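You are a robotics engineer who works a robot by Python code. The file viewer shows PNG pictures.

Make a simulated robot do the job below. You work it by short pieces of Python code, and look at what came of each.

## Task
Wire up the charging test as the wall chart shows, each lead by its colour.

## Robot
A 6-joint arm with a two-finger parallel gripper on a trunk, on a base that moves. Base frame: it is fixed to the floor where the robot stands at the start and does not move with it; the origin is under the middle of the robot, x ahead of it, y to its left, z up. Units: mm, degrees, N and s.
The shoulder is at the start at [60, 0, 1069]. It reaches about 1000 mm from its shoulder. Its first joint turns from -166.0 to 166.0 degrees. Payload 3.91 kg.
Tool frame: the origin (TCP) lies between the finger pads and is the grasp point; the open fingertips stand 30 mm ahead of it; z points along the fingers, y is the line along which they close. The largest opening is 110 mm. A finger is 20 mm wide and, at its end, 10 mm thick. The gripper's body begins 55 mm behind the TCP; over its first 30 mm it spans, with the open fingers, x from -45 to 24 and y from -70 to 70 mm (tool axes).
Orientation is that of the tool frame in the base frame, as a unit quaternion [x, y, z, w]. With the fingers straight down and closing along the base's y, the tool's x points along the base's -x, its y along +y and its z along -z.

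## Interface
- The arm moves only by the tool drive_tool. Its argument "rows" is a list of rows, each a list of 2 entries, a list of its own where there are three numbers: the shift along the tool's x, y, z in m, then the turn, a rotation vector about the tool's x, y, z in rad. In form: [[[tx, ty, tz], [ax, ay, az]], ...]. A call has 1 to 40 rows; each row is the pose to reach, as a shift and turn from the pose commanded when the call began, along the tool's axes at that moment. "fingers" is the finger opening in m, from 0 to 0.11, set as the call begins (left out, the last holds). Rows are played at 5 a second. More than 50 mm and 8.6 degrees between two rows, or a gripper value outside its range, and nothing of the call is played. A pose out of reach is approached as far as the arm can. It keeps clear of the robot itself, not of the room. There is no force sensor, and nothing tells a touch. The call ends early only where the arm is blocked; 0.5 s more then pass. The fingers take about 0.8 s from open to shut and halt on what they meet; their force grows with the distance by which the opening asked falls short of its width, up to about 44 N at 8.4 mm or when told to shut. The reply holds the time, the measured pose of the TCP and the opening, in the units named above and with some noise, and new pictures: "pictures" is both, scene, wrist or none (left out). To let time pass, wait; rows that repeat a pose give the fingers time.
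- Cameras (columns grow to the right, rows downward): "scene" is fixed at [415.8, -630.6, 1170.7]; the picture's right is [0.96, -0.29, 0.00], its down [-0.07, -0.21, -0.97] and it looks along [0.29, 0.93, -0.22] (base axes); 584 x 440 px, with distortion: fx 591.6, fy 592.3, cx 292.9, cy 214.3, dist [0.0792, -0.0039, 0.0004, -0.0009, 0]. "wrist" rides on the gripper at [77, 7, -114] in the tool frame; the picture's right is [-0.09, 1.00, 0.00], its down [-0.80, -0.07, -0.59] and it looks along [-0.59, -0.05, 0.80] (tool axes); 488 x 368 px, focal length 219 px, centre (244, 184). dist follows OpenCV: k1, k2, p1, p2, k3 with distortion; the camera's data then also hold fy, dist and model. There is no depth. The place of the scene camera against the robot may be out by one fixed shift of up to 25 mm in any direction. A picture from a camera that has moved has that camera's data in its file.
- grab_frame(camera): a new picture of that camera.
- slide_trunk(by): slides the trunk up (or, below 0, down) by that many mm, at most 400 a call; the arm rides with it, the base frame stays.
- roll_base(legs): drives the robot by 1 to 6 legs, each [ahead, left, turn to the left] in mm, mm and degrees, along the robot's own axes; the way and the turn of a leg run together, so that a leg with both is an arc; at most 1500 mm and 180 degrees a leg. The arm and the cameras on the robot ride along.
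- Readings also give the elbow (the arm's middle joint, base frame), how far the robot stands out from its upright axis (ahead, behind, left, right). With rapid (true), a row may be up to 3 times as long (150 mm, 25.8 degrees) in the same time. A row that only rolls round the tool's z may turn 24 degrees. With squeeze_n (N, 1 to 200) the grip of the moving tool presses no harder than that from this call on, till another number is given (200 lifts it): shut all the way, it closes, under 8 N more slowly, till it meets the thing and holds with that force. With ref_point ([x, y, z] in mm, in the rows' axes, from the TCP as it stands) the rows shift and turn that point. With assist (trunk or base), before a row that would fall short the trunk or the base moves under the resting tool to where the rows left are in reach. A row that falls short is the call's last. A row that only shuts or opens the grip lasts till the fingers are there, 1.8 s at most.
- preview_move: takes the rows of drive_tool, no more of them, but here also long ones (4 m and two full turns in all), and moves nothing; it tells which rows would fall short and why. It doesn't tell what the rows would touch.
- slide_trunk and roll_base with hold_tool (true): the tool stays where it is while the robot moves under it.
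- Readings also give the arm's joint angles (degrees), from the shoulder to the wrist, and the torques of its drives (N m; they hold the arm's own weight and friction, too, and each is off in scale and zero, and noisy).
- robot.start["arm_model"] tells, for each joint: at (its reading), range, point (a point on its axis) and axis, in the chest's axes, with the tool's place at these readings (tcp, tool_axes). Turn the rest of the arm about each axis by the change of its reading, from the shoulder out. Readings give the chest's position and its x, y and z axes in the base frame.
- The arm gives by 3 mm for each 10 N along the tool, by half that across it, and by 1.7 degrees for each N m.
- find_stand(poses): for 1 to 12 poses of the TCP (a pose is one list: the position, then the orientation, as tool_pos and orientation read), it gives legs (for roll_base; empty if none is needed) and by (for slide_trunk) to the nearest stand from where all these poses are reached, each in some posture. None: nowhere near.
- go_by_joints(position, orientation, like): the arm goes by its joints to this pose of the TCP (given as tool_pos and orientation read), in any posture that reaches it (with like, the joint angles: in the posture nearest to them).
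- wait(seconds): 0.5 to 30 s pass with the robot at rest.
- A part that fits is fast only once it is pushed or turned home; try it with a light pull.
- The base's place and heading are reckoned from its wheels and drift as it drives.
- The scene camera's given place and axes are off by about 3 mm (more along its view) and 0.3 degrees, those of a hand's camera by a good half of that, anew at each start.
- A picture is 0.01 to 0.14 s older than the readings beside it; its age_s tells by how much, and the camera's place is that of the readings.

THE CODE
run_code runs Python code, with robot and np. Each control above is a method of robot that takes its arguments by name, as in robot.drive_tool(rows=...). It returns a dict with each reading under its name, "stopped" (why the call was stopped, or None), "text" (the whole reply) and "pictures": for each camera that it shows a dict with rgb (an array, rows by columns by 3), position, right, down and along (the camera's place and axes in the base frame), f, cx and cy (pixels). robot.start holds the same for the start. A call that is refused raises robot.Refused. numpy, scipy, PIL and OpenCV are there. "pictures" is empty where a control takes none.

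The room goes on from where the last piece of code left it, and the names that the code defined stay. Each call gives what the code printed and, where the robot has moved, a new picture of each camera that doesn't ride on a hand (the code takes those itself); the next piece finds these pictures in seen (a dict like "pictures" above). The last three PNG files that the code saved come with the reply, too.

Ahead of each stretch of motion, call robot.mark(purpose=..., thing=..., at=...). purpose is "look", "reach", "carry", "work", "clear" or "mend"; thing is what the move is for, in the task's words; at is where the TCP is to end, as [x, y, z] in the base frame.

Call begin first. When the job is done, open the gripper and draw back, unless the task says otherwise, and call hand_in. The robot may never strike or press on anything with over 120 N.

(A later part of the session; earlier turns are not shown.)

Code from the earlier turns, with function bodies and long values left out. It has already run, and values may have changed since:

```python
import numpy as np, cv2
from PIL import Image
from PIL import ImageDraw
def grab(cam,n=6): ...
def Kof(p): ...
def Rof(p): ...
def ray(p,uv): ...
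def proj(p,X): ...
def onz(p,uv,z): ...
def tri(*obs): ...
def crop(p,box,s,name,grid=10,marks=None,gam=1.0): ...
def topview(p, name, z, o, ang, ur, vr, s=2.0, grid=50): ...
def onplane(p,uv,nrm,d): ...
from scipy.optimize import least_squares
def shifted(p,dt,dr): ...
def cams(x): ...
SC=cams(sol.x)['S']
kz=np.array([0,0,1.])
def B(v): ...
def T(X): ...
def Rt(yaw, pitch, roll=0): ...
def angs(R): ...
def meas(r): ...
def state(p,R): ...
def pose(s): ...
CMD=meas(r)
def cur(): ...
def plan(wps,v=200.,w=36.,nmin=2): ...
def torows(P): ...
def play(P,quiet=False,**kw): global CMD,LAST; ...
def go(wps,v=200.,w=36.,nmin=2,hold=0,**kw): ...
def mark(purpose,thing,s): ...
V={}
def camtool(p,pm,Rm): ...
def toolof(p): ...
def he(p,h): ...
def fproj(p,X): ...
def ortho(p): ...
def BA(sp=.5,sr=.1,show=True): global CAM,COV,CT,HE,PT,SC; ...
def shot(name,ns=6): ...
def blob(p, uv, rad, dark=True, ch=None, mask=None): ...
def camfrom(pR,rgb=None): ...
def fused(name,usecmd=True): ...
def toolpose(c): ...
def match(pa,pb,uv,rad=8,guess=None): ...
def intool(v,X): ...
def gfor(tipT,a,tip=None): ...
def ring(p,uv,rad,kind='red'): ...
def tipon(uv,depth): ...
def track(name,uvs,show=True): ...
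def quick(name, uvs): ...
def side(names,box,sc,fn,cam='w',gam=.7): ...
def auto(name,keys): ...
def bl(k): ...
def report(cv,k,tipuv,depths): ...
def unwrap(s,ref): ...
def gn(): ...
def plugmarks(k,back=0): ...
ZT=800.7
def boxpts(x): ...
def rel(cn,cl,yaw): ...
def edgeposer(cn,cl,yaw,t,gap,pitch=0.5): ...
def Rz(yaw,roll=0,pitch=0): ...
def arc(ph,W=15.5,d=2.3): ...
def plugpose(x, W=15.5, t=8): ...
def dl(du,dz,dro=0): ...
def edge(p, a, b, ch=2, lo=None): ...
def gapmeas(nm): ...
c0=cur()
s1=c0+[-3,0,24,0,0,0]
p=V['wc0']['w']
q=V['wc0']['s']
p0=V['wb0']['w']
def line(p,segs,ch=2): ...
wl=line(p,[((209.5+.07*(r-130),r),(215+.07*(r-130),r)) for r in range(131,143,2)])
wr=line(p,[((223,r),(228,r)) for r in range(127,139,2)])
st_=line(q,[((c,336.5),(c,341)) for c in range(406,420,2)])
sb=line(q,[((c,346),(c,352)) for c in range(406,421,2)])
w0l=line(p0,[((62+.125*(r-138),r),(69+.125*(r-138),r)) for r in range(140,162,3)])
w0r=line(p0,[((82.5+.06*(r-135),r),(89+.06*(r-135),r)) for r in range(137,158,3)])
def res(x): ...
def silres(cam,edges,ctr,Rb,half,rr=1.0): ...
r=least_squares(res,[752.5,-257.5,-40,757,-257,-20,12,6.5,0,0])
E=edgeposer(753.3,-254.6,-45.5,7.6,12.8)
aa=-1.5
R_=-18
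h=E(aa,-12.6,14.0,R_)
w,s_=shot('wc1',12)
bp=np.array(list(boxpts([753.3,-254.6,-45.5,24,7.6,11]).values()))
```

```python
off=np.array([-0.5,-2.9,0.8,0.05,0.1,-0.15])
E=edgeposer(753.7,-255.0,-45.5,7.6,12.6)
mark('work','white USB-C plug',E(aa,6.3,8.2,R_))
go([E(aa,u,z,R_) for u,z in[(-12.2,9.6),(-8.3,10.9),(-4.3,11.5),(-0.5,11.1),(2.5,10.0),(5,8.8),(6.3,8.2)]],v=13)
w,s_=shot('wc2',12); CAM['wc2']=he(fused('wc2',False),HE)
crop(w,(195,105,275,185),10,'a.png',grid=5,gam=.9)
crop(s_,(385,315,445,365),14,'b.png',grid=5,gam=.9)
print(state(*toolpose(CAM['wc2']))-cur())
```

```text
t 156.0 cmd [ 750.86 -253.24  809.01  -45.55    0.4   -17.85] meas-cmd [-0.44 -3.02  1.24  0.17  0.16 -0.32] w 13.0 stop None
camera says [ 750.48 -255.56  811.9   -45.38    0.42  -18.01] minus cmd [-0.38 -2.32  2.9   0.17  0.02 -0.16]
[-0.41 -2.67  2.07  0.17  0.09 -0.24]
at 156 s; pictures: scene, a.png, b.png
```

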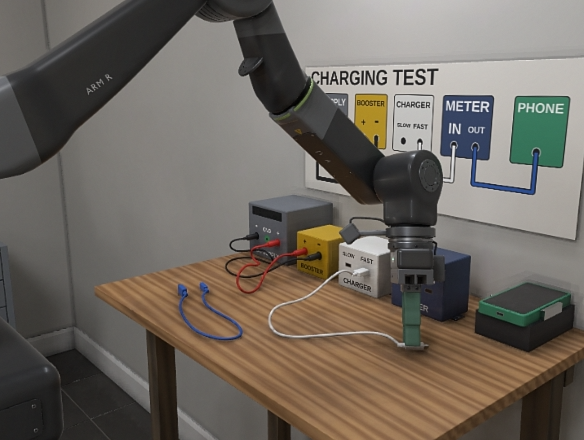

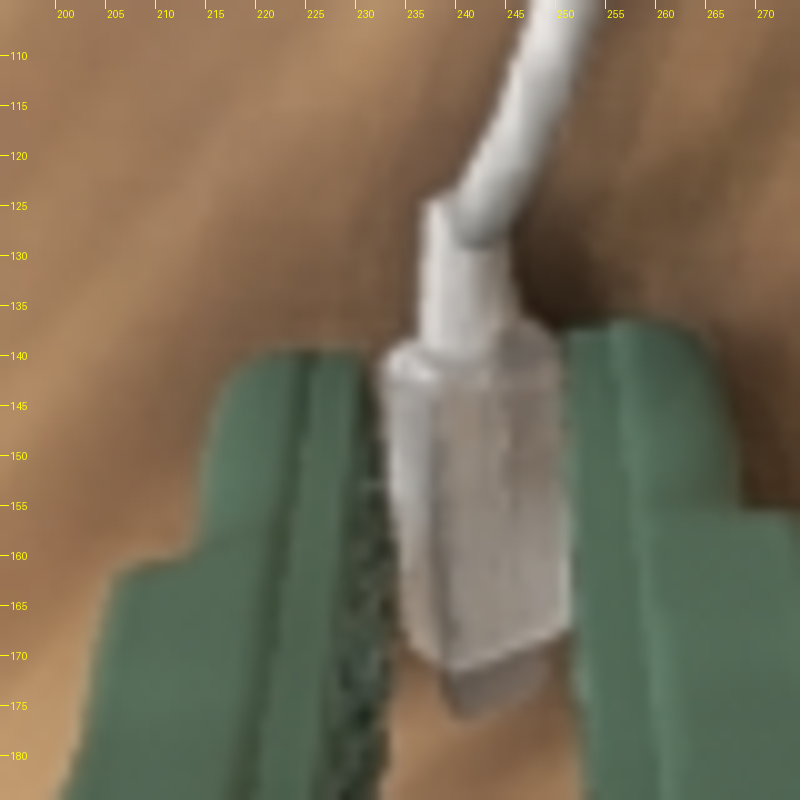

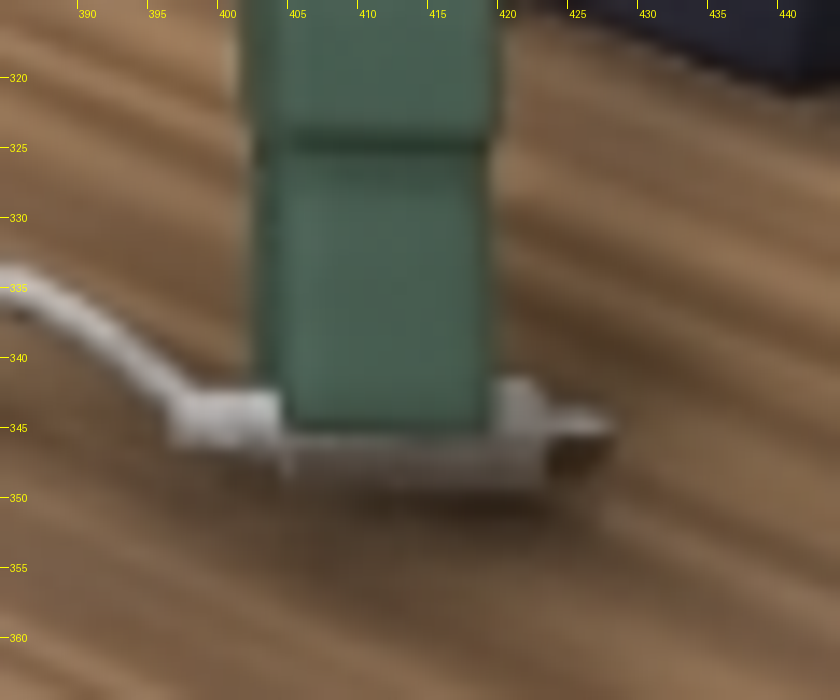

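```python
p=V['wc2']['w']; q=V['wc2']['s']
wl=line(p,[((230.6+.09*(r-142),r),(235.5+.09*(r-142),r)) for r in range(143,166,2)])
wr=line(p,[((248.3,r),(252.6,r)) for r in range(140,150,1)],ch=0)
print(wl,wr,edge(q,(421.3,339),(421.3,343.5)),edge(q,(421.3,347),(421.3,352)))
def sect(cam,ctr,Rb,W,t,rr,file,gap):
    # cross-section in the tool's y,z with the fingers
    p_,R=toolpose(cam); im=Image.new('RGB',(800,600),'white'); d=ImageDraw.Draw(im)
    f=lambda y,z:(400-y*18,(z-14)*18)
    for sg in(1,-1): d.polygon([f(sg*gap/2,0),f(sg*gap/2,30),f(sg*(gap/2+10),30),f(sg*(gap/2+10),0)],outline='green')
    P=[R.T@(ctr+Rb@np.array([0,a*t/2,b*W/2])-p_) for a,b in((1,1),(1,-1),(-1,-1),(-1,1))]; d.polygon([f(x[1],x[2]) for x in P],outline='black'); print(np.round(P,2))
    g=[R.T@(np.r_[(ctr+Rb[:,1]*0+np.cross(kz,Rb[:,0])*a)[:2],ZT]-p_) for a in(-30,30)]; d.line([f(x[1],x[2]) for x in g],fill='brown'); im.save(file)
def res(x):
    W,t,rr=11,7.6,1.2; ph=np.radians(x[3]); c1=B([x[0],x[1],ZT+(W/2-rr)*np.cos(ph)+(t/2-rr)*np.sin(ph)+rr+x[4]]); R1=Rz(x[2],x[3]); h=(12,t/2,W/2); cam=CAM['wc2']
    r=silres(cam,[wl],c1,R1,h,rr)
    k=.35
    for a,b,c_,uv in((1,1,1,(239.3,171.3)),(1,1,-1,(251.2,167.0)),(-1,1,1,(237.6,143.0)),(-1,1,-1,(250,139.8)),(-1,-1,1,(232.8,140.8))):
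        r+=list((proj(cam,c1+R1@np.array([a*(12-k),b*(t/2-k),c_*(W/2-k)]))-uv)*.5)
    r+=silres(SC,[((408,341.2),(421.3,341.5)),((408,349.0),(421.3,349.4))],c1,R1,h,rr)
    res.o=(c1,R1); return np.r_[r,x[4]*.7]
r=least_squares(res,[751,-257,-45,45,0]); print(r.x,np.round(r.fun,2)); res(r.x)
sect(CAM['wc2'],*res.o,11,7.6,1.2,'a.png',12.7); print(gapmeas('wc2'))
crop(p,(222,128,262,182),16,'b.png',grid=5,gam=1.1)
```

```text
(array([232.53, 143.01]), array([234.5 , 164.99])) (array([250.39, 139.99]), array([251.15, 149.01])) [421.3 341.5] [421.3  349.07]
[ 751.75 -259.55  -47.68   40.54    0.1 ] [ 0.23  0.1  -0.04 -0.21 -0.05 -0.06  0.39 -0.09 -0.02 -0.06 -0.29 -0.01
 -0.04  0.07]
[[-3.5  -2.99 25.34]
 [-3.74  6.4  31.07]
 [-3.45  2.45 37.56]
 [-3.21 -6.94 31.83]]
[array([-16.64,  -6.48,   6.77,  16.94]), array([-16.69,  -6.1 ,   6.96,  16.99]), array([-16.68,  -5.59,   6.5 ,  16.82])]
at 156 s; pictures: a.png, b.png
```

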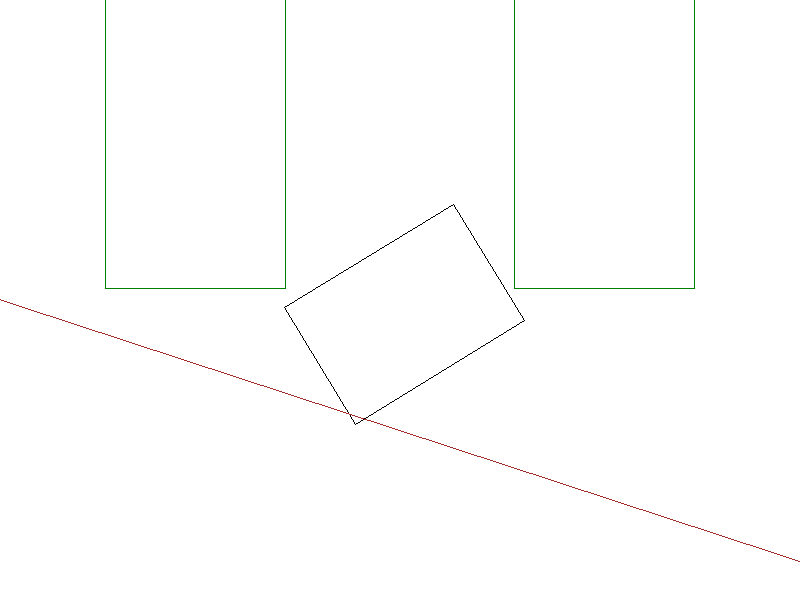

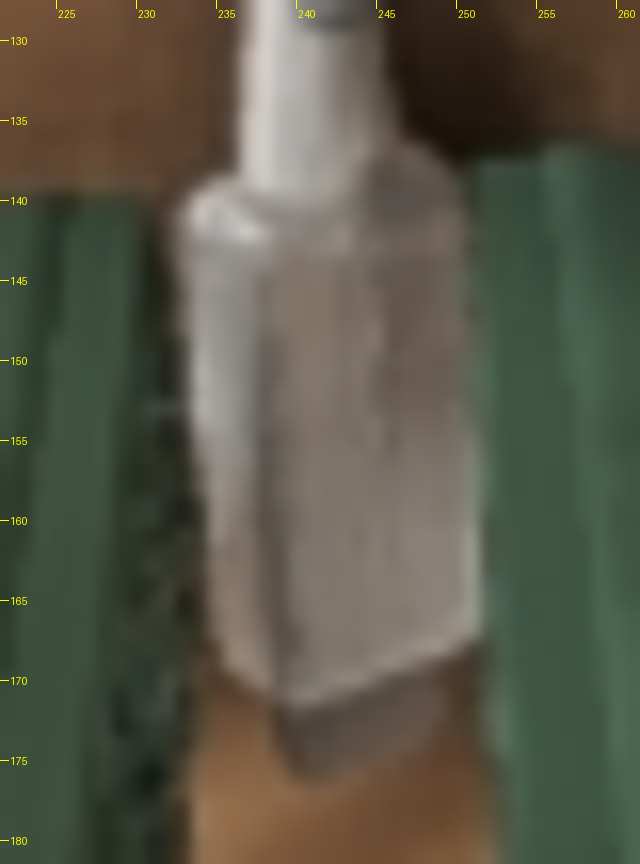

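```python
mark('work','white USB-C plug',E(aa,11,4.5,-4))
go([E(aa,8.8,6.9,-12),E(aa,11,4.5,-4)],v=8,w=13)
w,s_=shot('wc3',12); CAM['wc3']=he(fused('wc3',False),HE); print(gapmeas('wc3'))
side(['wc2','wc3'],(220,115,265,185),11,'a.png',gam=1.0)
side(['wc2','wc3'],(392,330,434,358),14,'b.png',cam='s')
print(state(*toolpose(CAM['wc3']))-cur())
```

```text
t 157.6 cmd [ 747.21 -256.83  806.95  -45.55    0.4    -3.85] meas-cmd [-1.09 -2.45  2.41  0.16 -0.03  0.07] w 12.6 stop None
camera says [ 747.61 -259.04  811.61  -45.29    0.47   -3.8 ] minus cmd [ 0.41 -2.21  4.66  0.26  0.07  0.05]
[array([-16.59,  -5.98,   6.58,  16.98]), array([-16.63,  -5.49,   6.74,  17.03]), array([-16.68,  -5.12,   6.16,  16.86])]
[-0.34 -2.33  3.53  0.21  0.02  0.06]
at 158 s; pictures: scene, a.png, b.png
```

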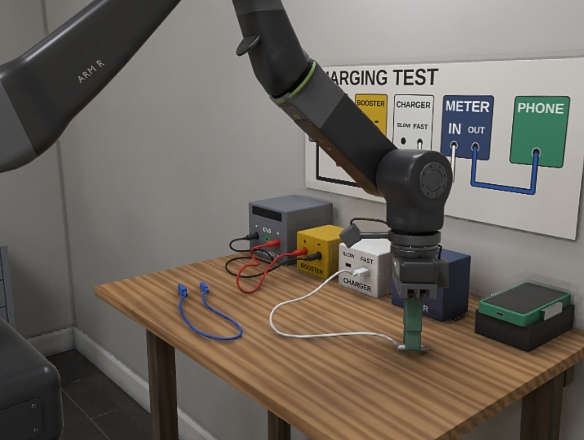

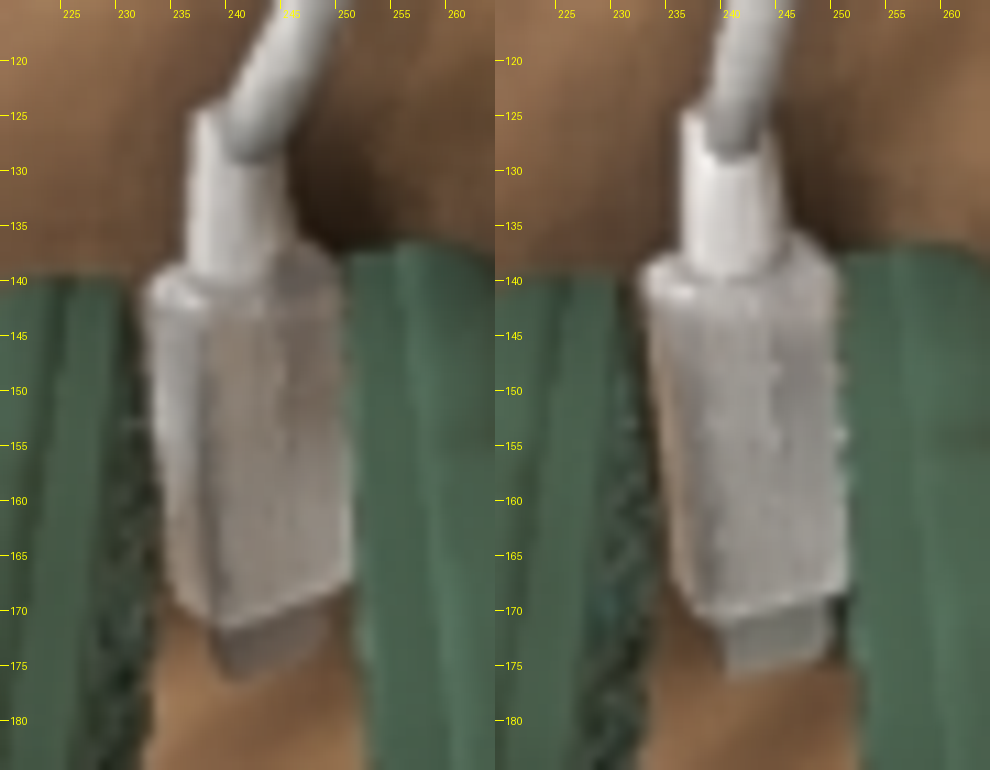

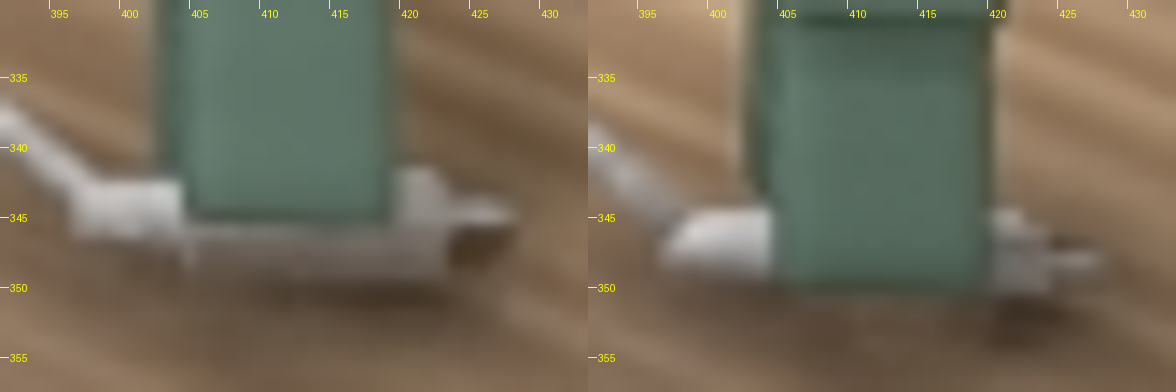

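```python
h=E(aa,-13,15.0,-18); mark('mend','white USB-C plug',h)
go([E(aa,10,11,-4),E(aa,6,17.5,-6),E(aa,-6,19,-13),h],v=30,w=25)
w,s_=shot('wc4',12); CAM['wc4']=he(fused('wc4',False),HE); print(gapmeas('wc4'))
bp=np.array(list(boxpts([753.7,-255.0,-45.5,24,7.6,11]).values()))
crop(w,(195,105,275,185),10,'a.png',grid=5,gam=.9,marks=proj(CAM['wc4'],bp))
crop(s_,(385,315,445,365),14,'b.png',grid=5,gam=.9,marks=proj(SC,bp))
print(state(*toolpose(CAM['wc4']))-cur())
```

```text
t 159.3 cmd [ 764.63 -239.71  815.81  -45.55    0.4   -17.85] meas-cmd [-0.87 -2.32  0.3  -0.21  0.4  -0.04] w 12.5 stop None
camera says [ 763.79 -242.14  817.64  -45.84    0.69  -17.86] minus cmd [-0.83 -2.42  1.83 -0.29  0.29 -0.01]
[array([-16.31,  -6.57,   6.64,  16.72]), array([-16.41,  -6.31,   6.91,  16.72]), array([-16.5 ,  -6.08,   6.59,  16.62])]
[-0.85 -2.37  1.07 -0.25  0.35 -0.03]
at 159 s; pictures: scene, a.png, b.png
```

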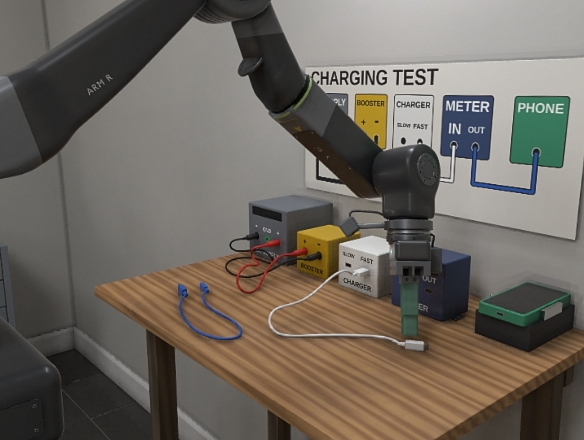

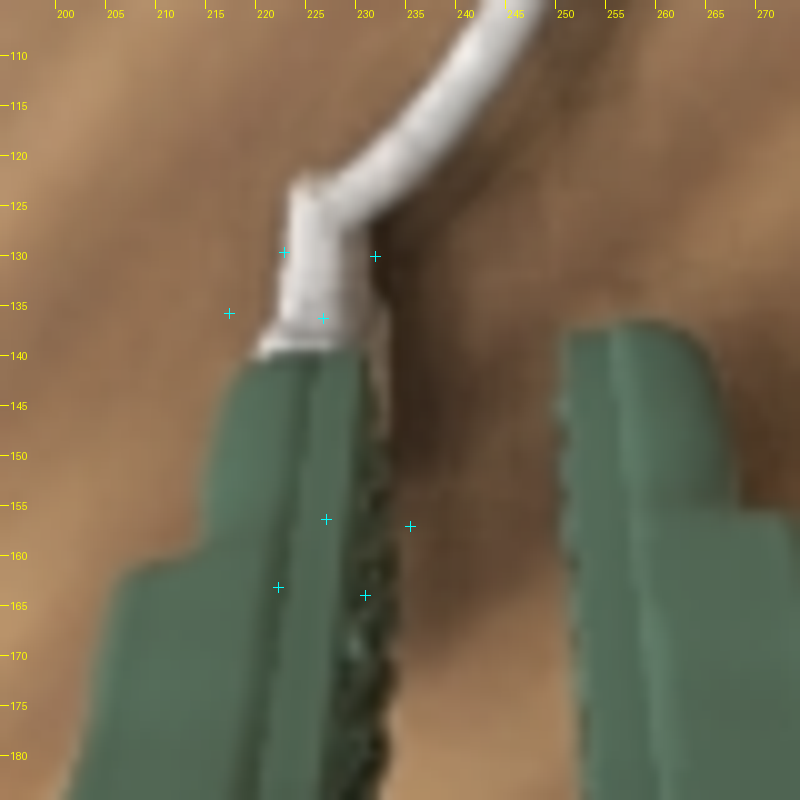

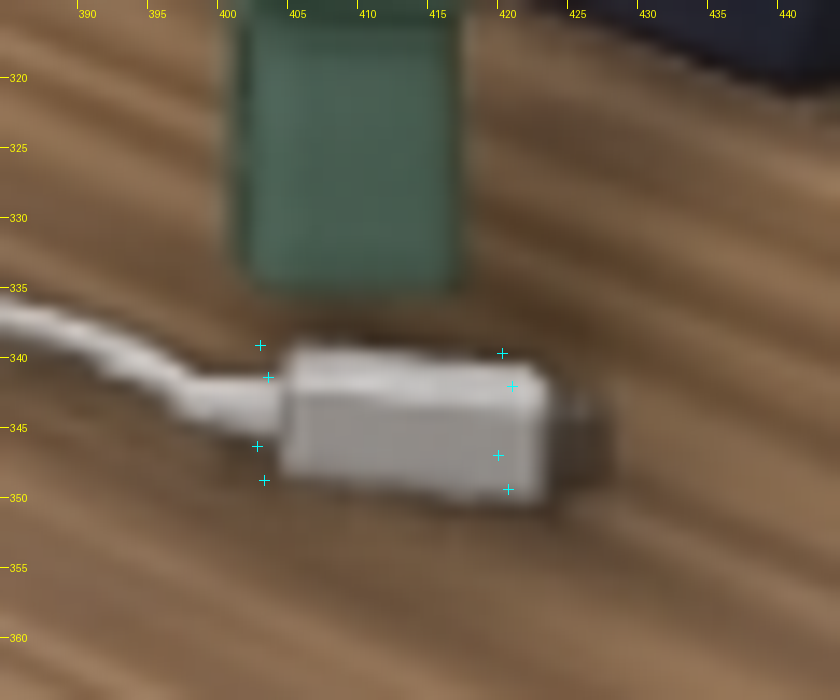

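```python
off=np.array([-0.8,-2.4,1.1,-0.1,0.25,-0.05])
E=edgeposer(755.25,-255.85,-53,7.6,12.6)
mark('work','white USB-C plug',E(aa,5.5,7.3,R_))
go([E(aa,u,z,R_) for u,z in[(-13,11.5),(-12.6,8.0),(-9.2,9.2),(-5.2,9.8),(-1.4,9.2)]],v=13,w=20)
w,s_=shot('wc5',12); CAM['wc5']=he(fused('wc5',False),HE)
crop(w,(195,105,275,185),10,'a.png',grid=5,gam=.9)
crop(s_,(385,315,445,365),14,'b.png',grid=5,gam=.9)
print(state(*toolpose(CAM['wc5']))-cur())
```

```text
t 161.8 cmd [ 758.74 -249.51  809.71  -52.9     0.25  -17.95] meas-cmd [-0.58 -2.16  4.13 -0.18  0.21 -0.12] w 12.5 stop None
camera says [ 758.31 -251.59  813.91  -52.98    0.45  -17.96] minus cmd [-0.43 -2.08  4.2  -0.08  0.2  -0.01]
[-0.5  -2.12  4.16 -0.13  0.2  -0.07]
at 162 s; pictures: scene, a.png, b.png
```

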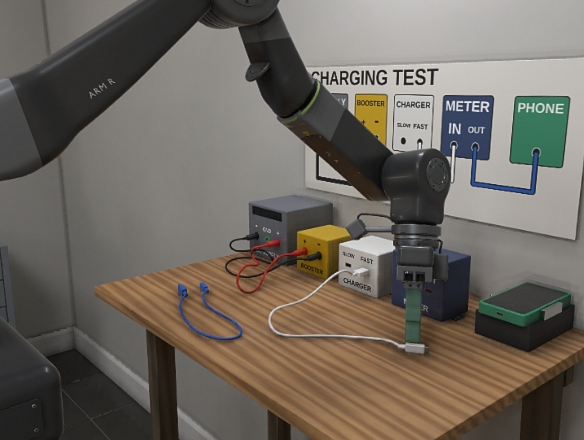

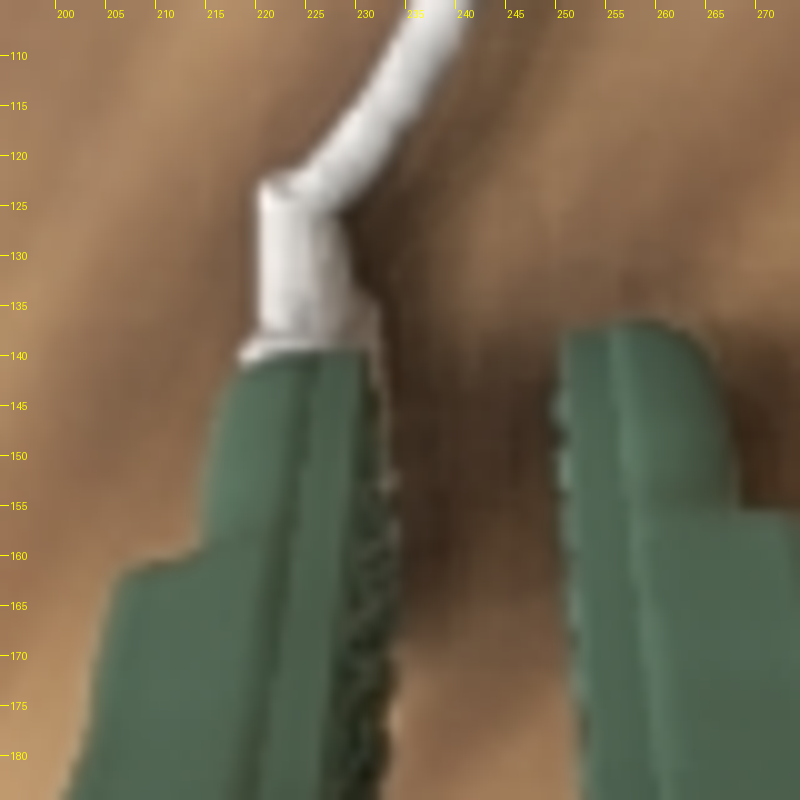

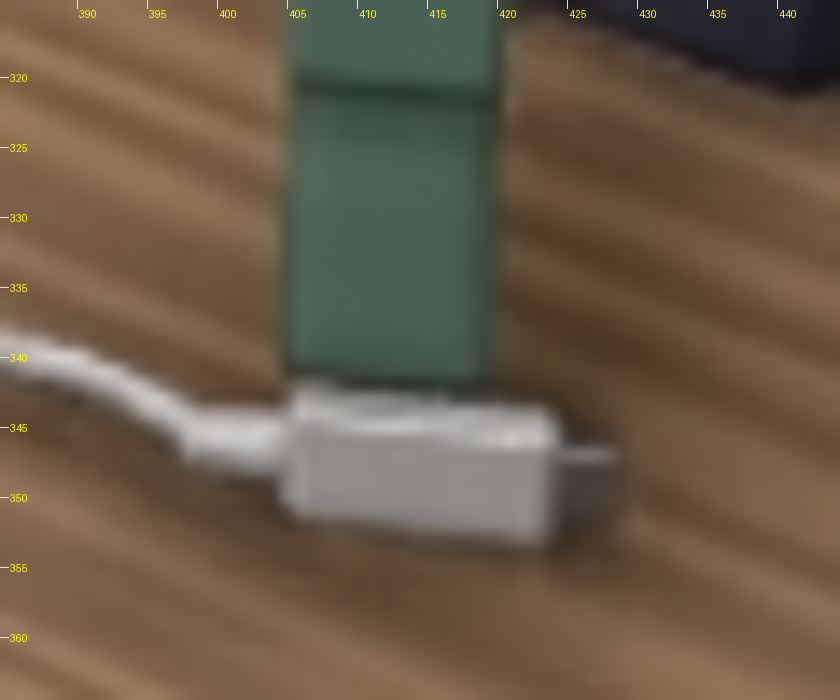

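```python
mark('mend','white USB-C plug',E(aa,3.6,15,R_))
go([E(aa,-1.2,14.8,R_),E(aa,3.4,15.2,R_)],v=14,quiet=True)
play([CMD]*3,fingers=13.2)
w,s_=shot('wc6',12); CAM['wc6']=he(fused('wc6',False),HE); print(gapmeas('wc6'))
crop(w,(205,110,265,180),13,'a.png',grid=5,gam=.9)
crop(s_,(385,325,445,365),14,'b.png',grid=5,gam=.9)
print(state(*toolpose(CAM['wc6']))-cur())
```

```text
t 163.7 cmd [ 754.91 -252.4   815.71  -52.9     0.25  -17.95] meas-cmd [-1.12 -2.39 -0.08 -0.2   0.33 -0.09] w 12.5 stop None
camera says [ 754.6  -254.53  815.89  -52.97    0.49  -17.99] minus cmd [-0.31 -2.13  0.18 -0.07  0.24 -0.04]
[array([-16.44,  -6.28,   6.13,  16.57]), array([-16.48,  -5.68,   6.46,  16.58]), array([-16.45,  -5.22,   6.15,  16.55])]
[-0.71 -2.26  0.05 -0.14  0.28 -0.07]
at 164 s; pictures: scene, a.png, b.png
```

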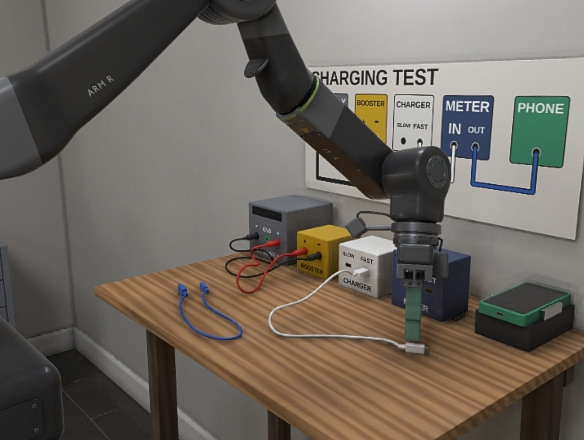

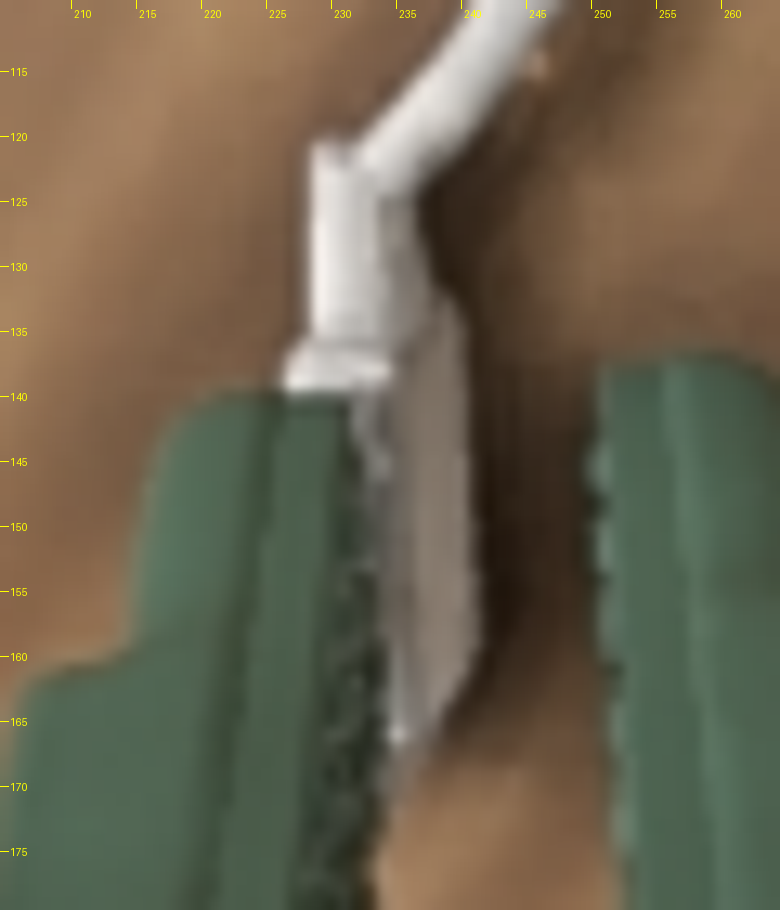

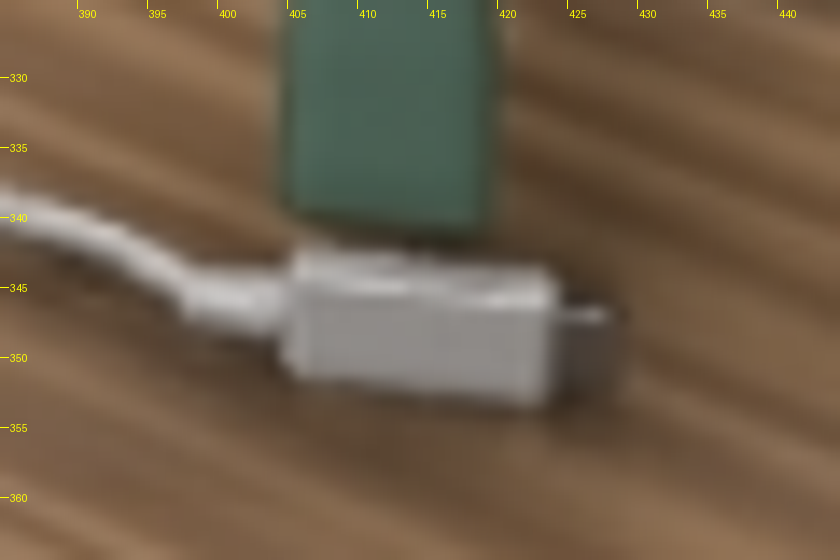

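```python
E0=E
def E(a,u,z,ro):   # same pivot, hand turned 2.5 degrees with the plug
    s=E0(a,u,z,ro,gap=13.1); s[3]-=2.5; return s
play([CMD],fingers=16.5,quiet=True)
go([E(aa,4.2,14.6,R_)],v=10,hold=1,fingers=13.1)
w,s_=shot('wc7',6); print(gapmeas('wc7'))
crop(w,(205,110,265,180),13,'a.png',grid=5,gam=.9)
```

```text
t 165.4 cmd [ 754.46 -252.74  815.03  -55.4     0.25  -17.95] meas-cmd [-0.19 -0.86  0.4   0.01  0.21 -0.11] w 13.6 stop None
camera says [ 753.81 -254.24  816.44  -55.22    0.26  -18.05] minus cmd [-0.65 -1.5   1.41  0.18  0.01 -0.1 ]
[array([-16.91,  -6.43,   6.55,  17.08]), array([-16.94,  -6.16,   6.89,  17.25]), array([-16.83,  -6.36,   6.56,  17.08])]
at 165 s; pictures: scene, a.png
```

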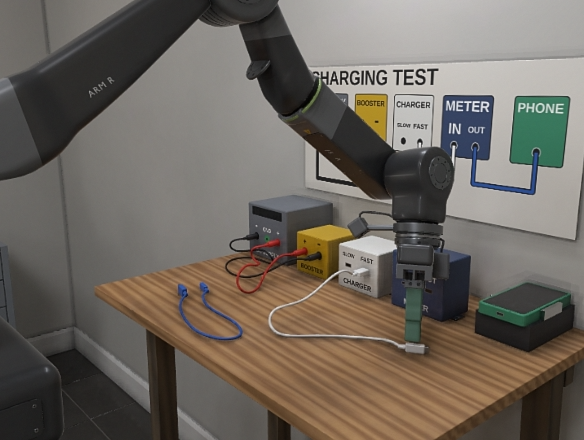

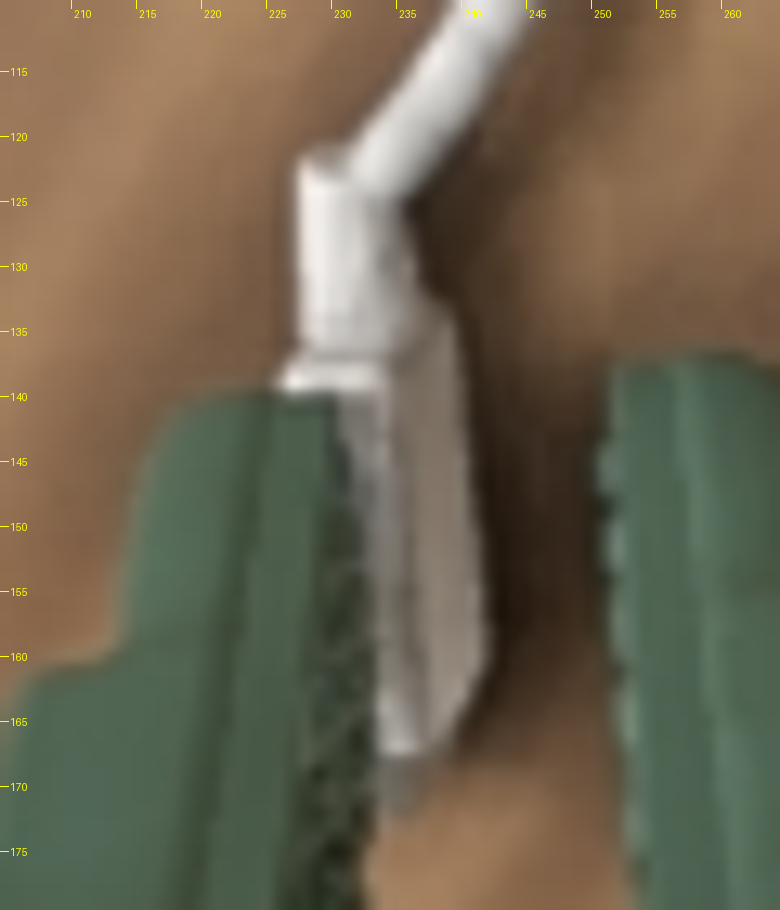

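```python
mark('work','white USB-C plug',E(aa,16,9.2,R_))
go([E(aa,u,z,R_) for u,z in[(4.8,12.6),(5.1,10.8),(8.9,11.3),(13,10.6),(16,9.0)]],v=12)
w,s_=shot('wc8',12); CAM['wc8']=he(fused('wc8',False),HE); print(gapmeas('wc8'))
crop(w,(205,110,265,180),13,'a.png',grid=5,gam=.9)
crop(s_,(385,325,445,365),14,'b.png',grid=5,gam=.9)
print(state(*toolpose(CAM['wc8']))-cur())
```

```text
t 167.2 cmd [ 745.03 -259.84  809.43  -55.4     0.25  -17.95] meas-cmd [-0.38 -2.57  2.22  0.02  0.13 -0.25] w 13.7 stop None
camera says [ 745.09 -262.45  810.69  -55.25    0.27  -18.1 ] minus cmd [ 0.05 -2.61  1.26  0.15  0.02 -0.15]
[array([-16.9 ,  -6.7 ,   6.97,  17.33]), array([-16.95,  -6.44,   6.97,  17.36]), array([-16.92,  -6.08,   6.53,  17.06])]
[-0.17 -2.59  1.74  0.08  0.07 -0.2 ]
at 167 s; pictures: scene, a.png, b.png
```

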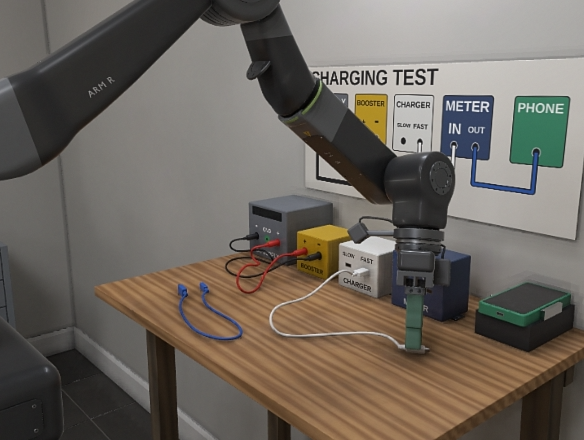

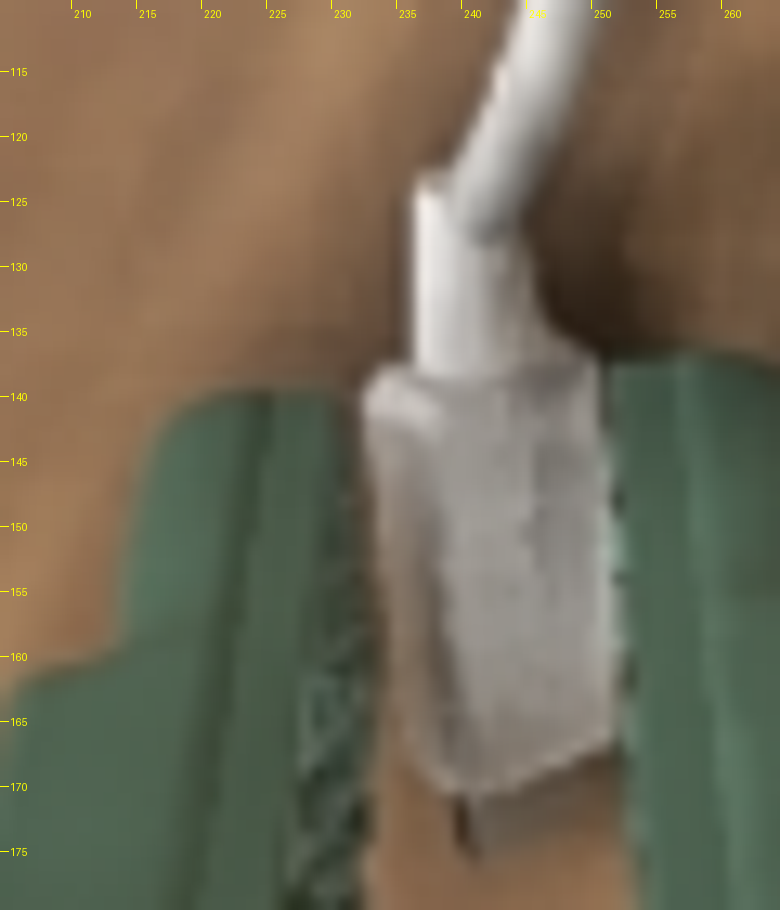

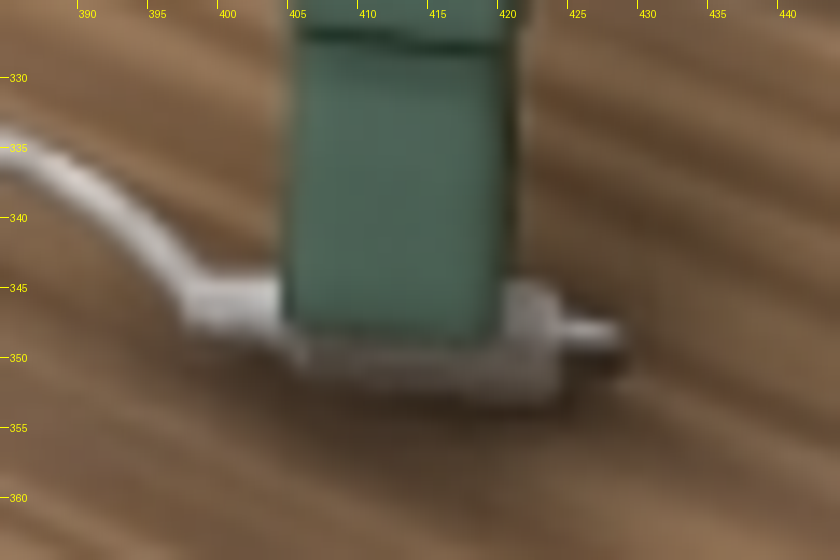

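```python
mark('work','white USB-C plug',E(aa,20,3.6,-3))
go([E(aa,u,z,ro) for u,z,ro in[(17.8,7.2,-12),(19.8,5.0,-6),(20.1,3.6,-3)]],v=9,w=14)
w,s_=shot('wc9',12); CAM['wc9']=he(fused('wc9',False),HE); print(gapmeas('wc9'))
side(['wc8','wc9'],(220,115,265,185),11,'a.png',gam=1.0)
side(['wc8','wc9'],(392,334,434,362),14,'b.png',cam='s')
print(state(*toolpose(CAM['wc9']))-cur())
```

```text
t 169.1 cmd [ 741.39 -262.58  805.85  -55.4     0.25   -2.95] meas-cmd [ 0.13 -3.05  1.28  0.12  0.01 -0.07] w 13.5 stop None
camera says [ 741.6  -264.99  808.35  -55.25    0.29   -3.03] minus cmd [ 0.2  -2.41  2.5   0.15  0.04 -0.08]
[array([-16.71,   6.16,  17.33]), array([-16.79,  -6.09,   6.67,  17.4 ]), array([-16.76,  -5.67,   6.34,  17.32])]
[ 0.17 -2.73  1.89  0.13  0.02 -0.08]
at 169 s; pictures: scene, a.png, b.png
```

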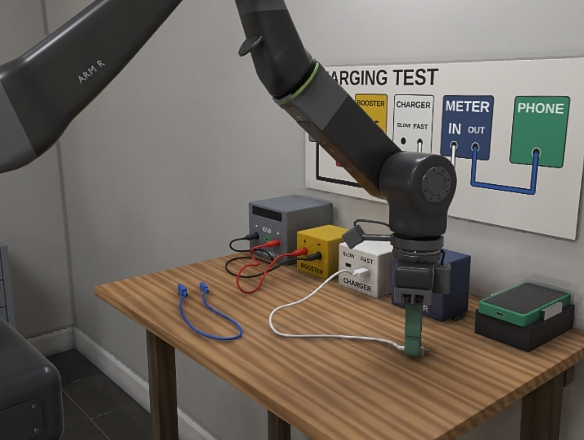

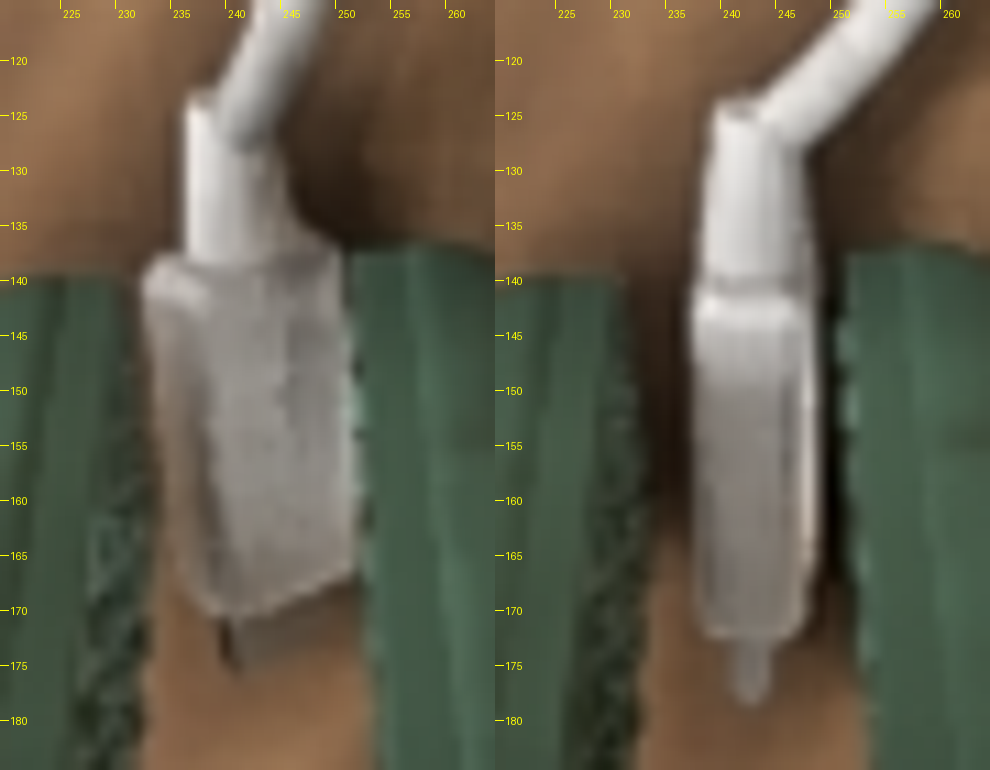

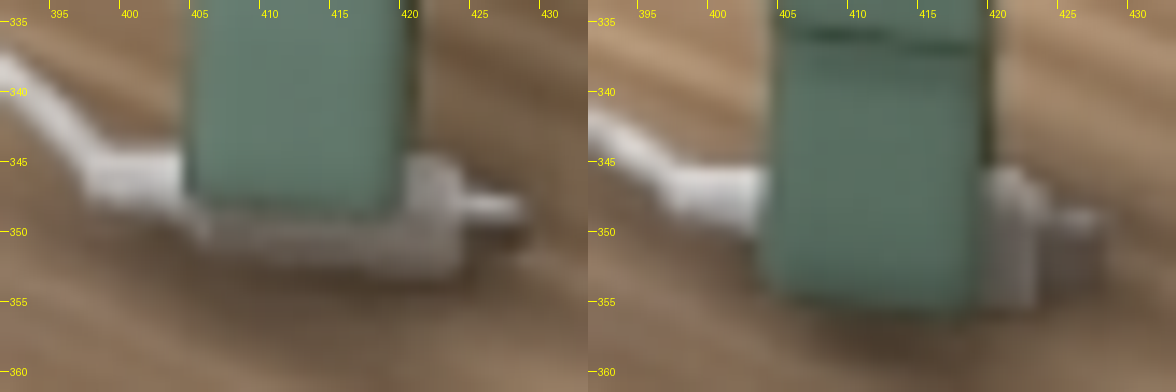

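```python
c=CAM['wc9']; a=T(onz(c,(242.4,142.0),ZT+12.3)); b=T(onz(c,(242.7,172.6),ZT+12.3)); m=(a+b)/2; yw=np.degrees(np.arctan2(*(b-a)[[1,0]])); print(a,b,m,yw,np.linalg.norm(a-b))
off=np.array([-0.1,-2.5,1.1+1.45,0.1,0.05,-0.1])*[1,1,1,1,1,1]; off[2]=1.1-1.45   # heights are now true heights over the table
E=edgeposer(m[0],m[1],yw,7.6,12.5); aa=-2.0; R_=-20
h=E(aa,-4.3,14.0,R_); mark('mend','white USB-C plug',h)
go([cur()+[0,0,11,0,0,-2],E(aa,-2,16,-13)],v=30,w=25,quiet=True)
go([h],v=12,w=16,hold=1,fingers=12.3)
w,s_=shot('wc10',12); CAM['wc10']=he(fused('wc10',False),HE); print(gapmeas('wc10'))
crop(w,(205,110,265,180),13,'a.png',grid=5,gam=.9)
crop(s_,(385,325,445,365),14,'b.png',grid=5,gam=.9)
print(state(*toolpose(CAM['wc10']))-cur())
```

```text
[ 736.54 -255.27  813.  ] [ 749.05 -276.92  813.  ] [ 742.8  -266.09  813.  ] -59.9835179243742 25.00318415816564
t 172.1 cmd [ 748.29 -258.14  815.73  -60.08    0.45  -19.9 ] meas-cmd [-0.27 -2.78  1.6  -0.07  0.32 -0.09] w 12.7 stop None
camera says [ 748.3  -261.27  816.88  -60.1     0.75  -20.02] minus cmd [ 0.01 -3.13  1.15 -0.02  0.3  -0.12]
[array([-16.22,  -6.51,   5.88,  16.65]), array([-16.29,  -5.83,   6.25,  16.53]), array([-16.33,  -5.53,   5.86,  16.43])]
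[-0.13 -2.95  1.37 -0.04  0.31 -0.11]
at 172 s; pictures: scene, a.png, b.png
```

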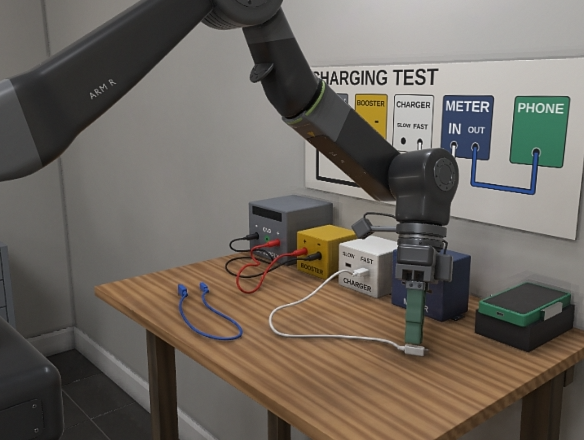

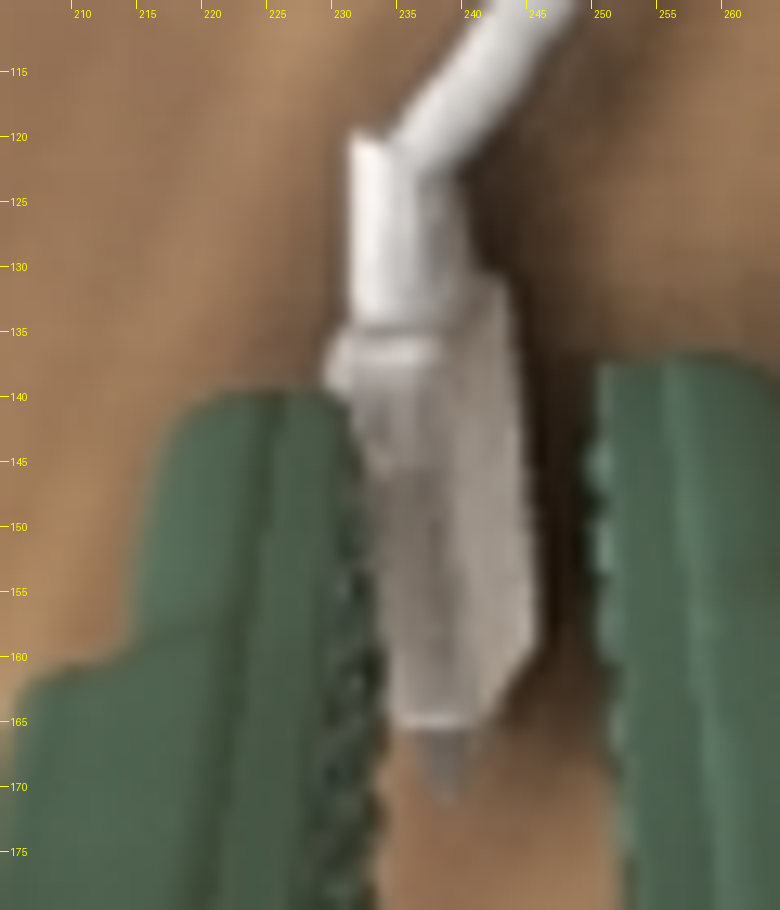

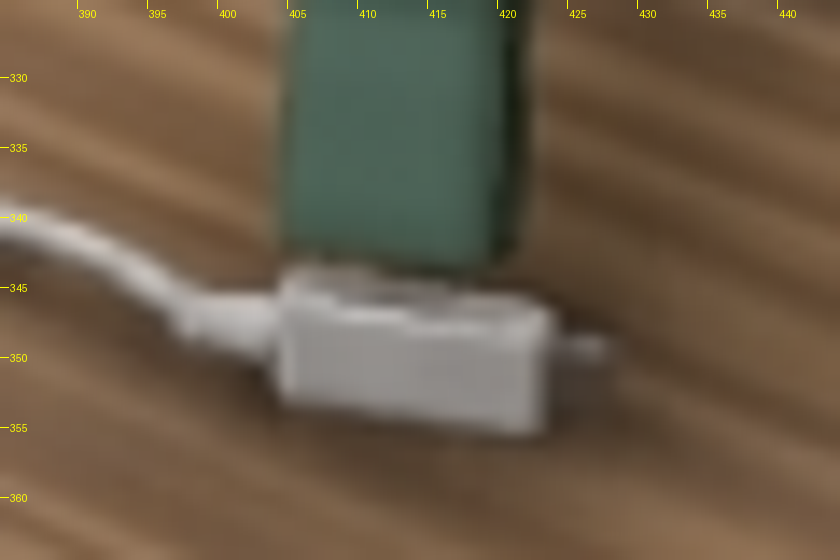

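```python
mark('work','white USB-C plug',E(aa,6.8,7.9,R_))
go([E(aa,u,z,R_) for u,z in[(-6.4,12.6),(-6.5,11.0),(-6.3,9.5),(-3.9,10.2),(-1.1,10.5),(3.1,9.7),(5.6,8.6),(6.6,7.9)]],v=12)
w,s_=shot('wc11',12); CAM['wc11']=he(fused('wc11',False),HE); print(gapmeas('wc11'))
side(['wc8','wc11'],(220,115,265,185),11,'a.png',gam=1.0)
side(['wc8','wc11'],(392,334,434,362),14,'b.png',cam='s')
print(state(*toolpose(CAM['wc11']))-cur())
```

```text
t 174.3 cmd [ 738.85 -263.59  809.63  -60.08    0.45  -19.9 ] meas-cmd [-1.73 -2.26  1.4  -0.07  0.32 -0.09] w 12.7 stop None
camera says [ 737.13 -266.56  812.69  -60.19    0.72  -19.87] minus cmd [-1.72 -2.97  3.06 -0.11  0.27  0.03]
[array([-16.21,  -6.64,   6.73,  16.49]), array([-16.27,  -6.02,   7.12,  16.48]), array([-16.29,  -5.7 ,   6.66,  16.48])]
[-1.73 -2.61  2.23 -0.09  0.3  -0.03]
at 174 s; pictures: scene, a.png, b.png
```

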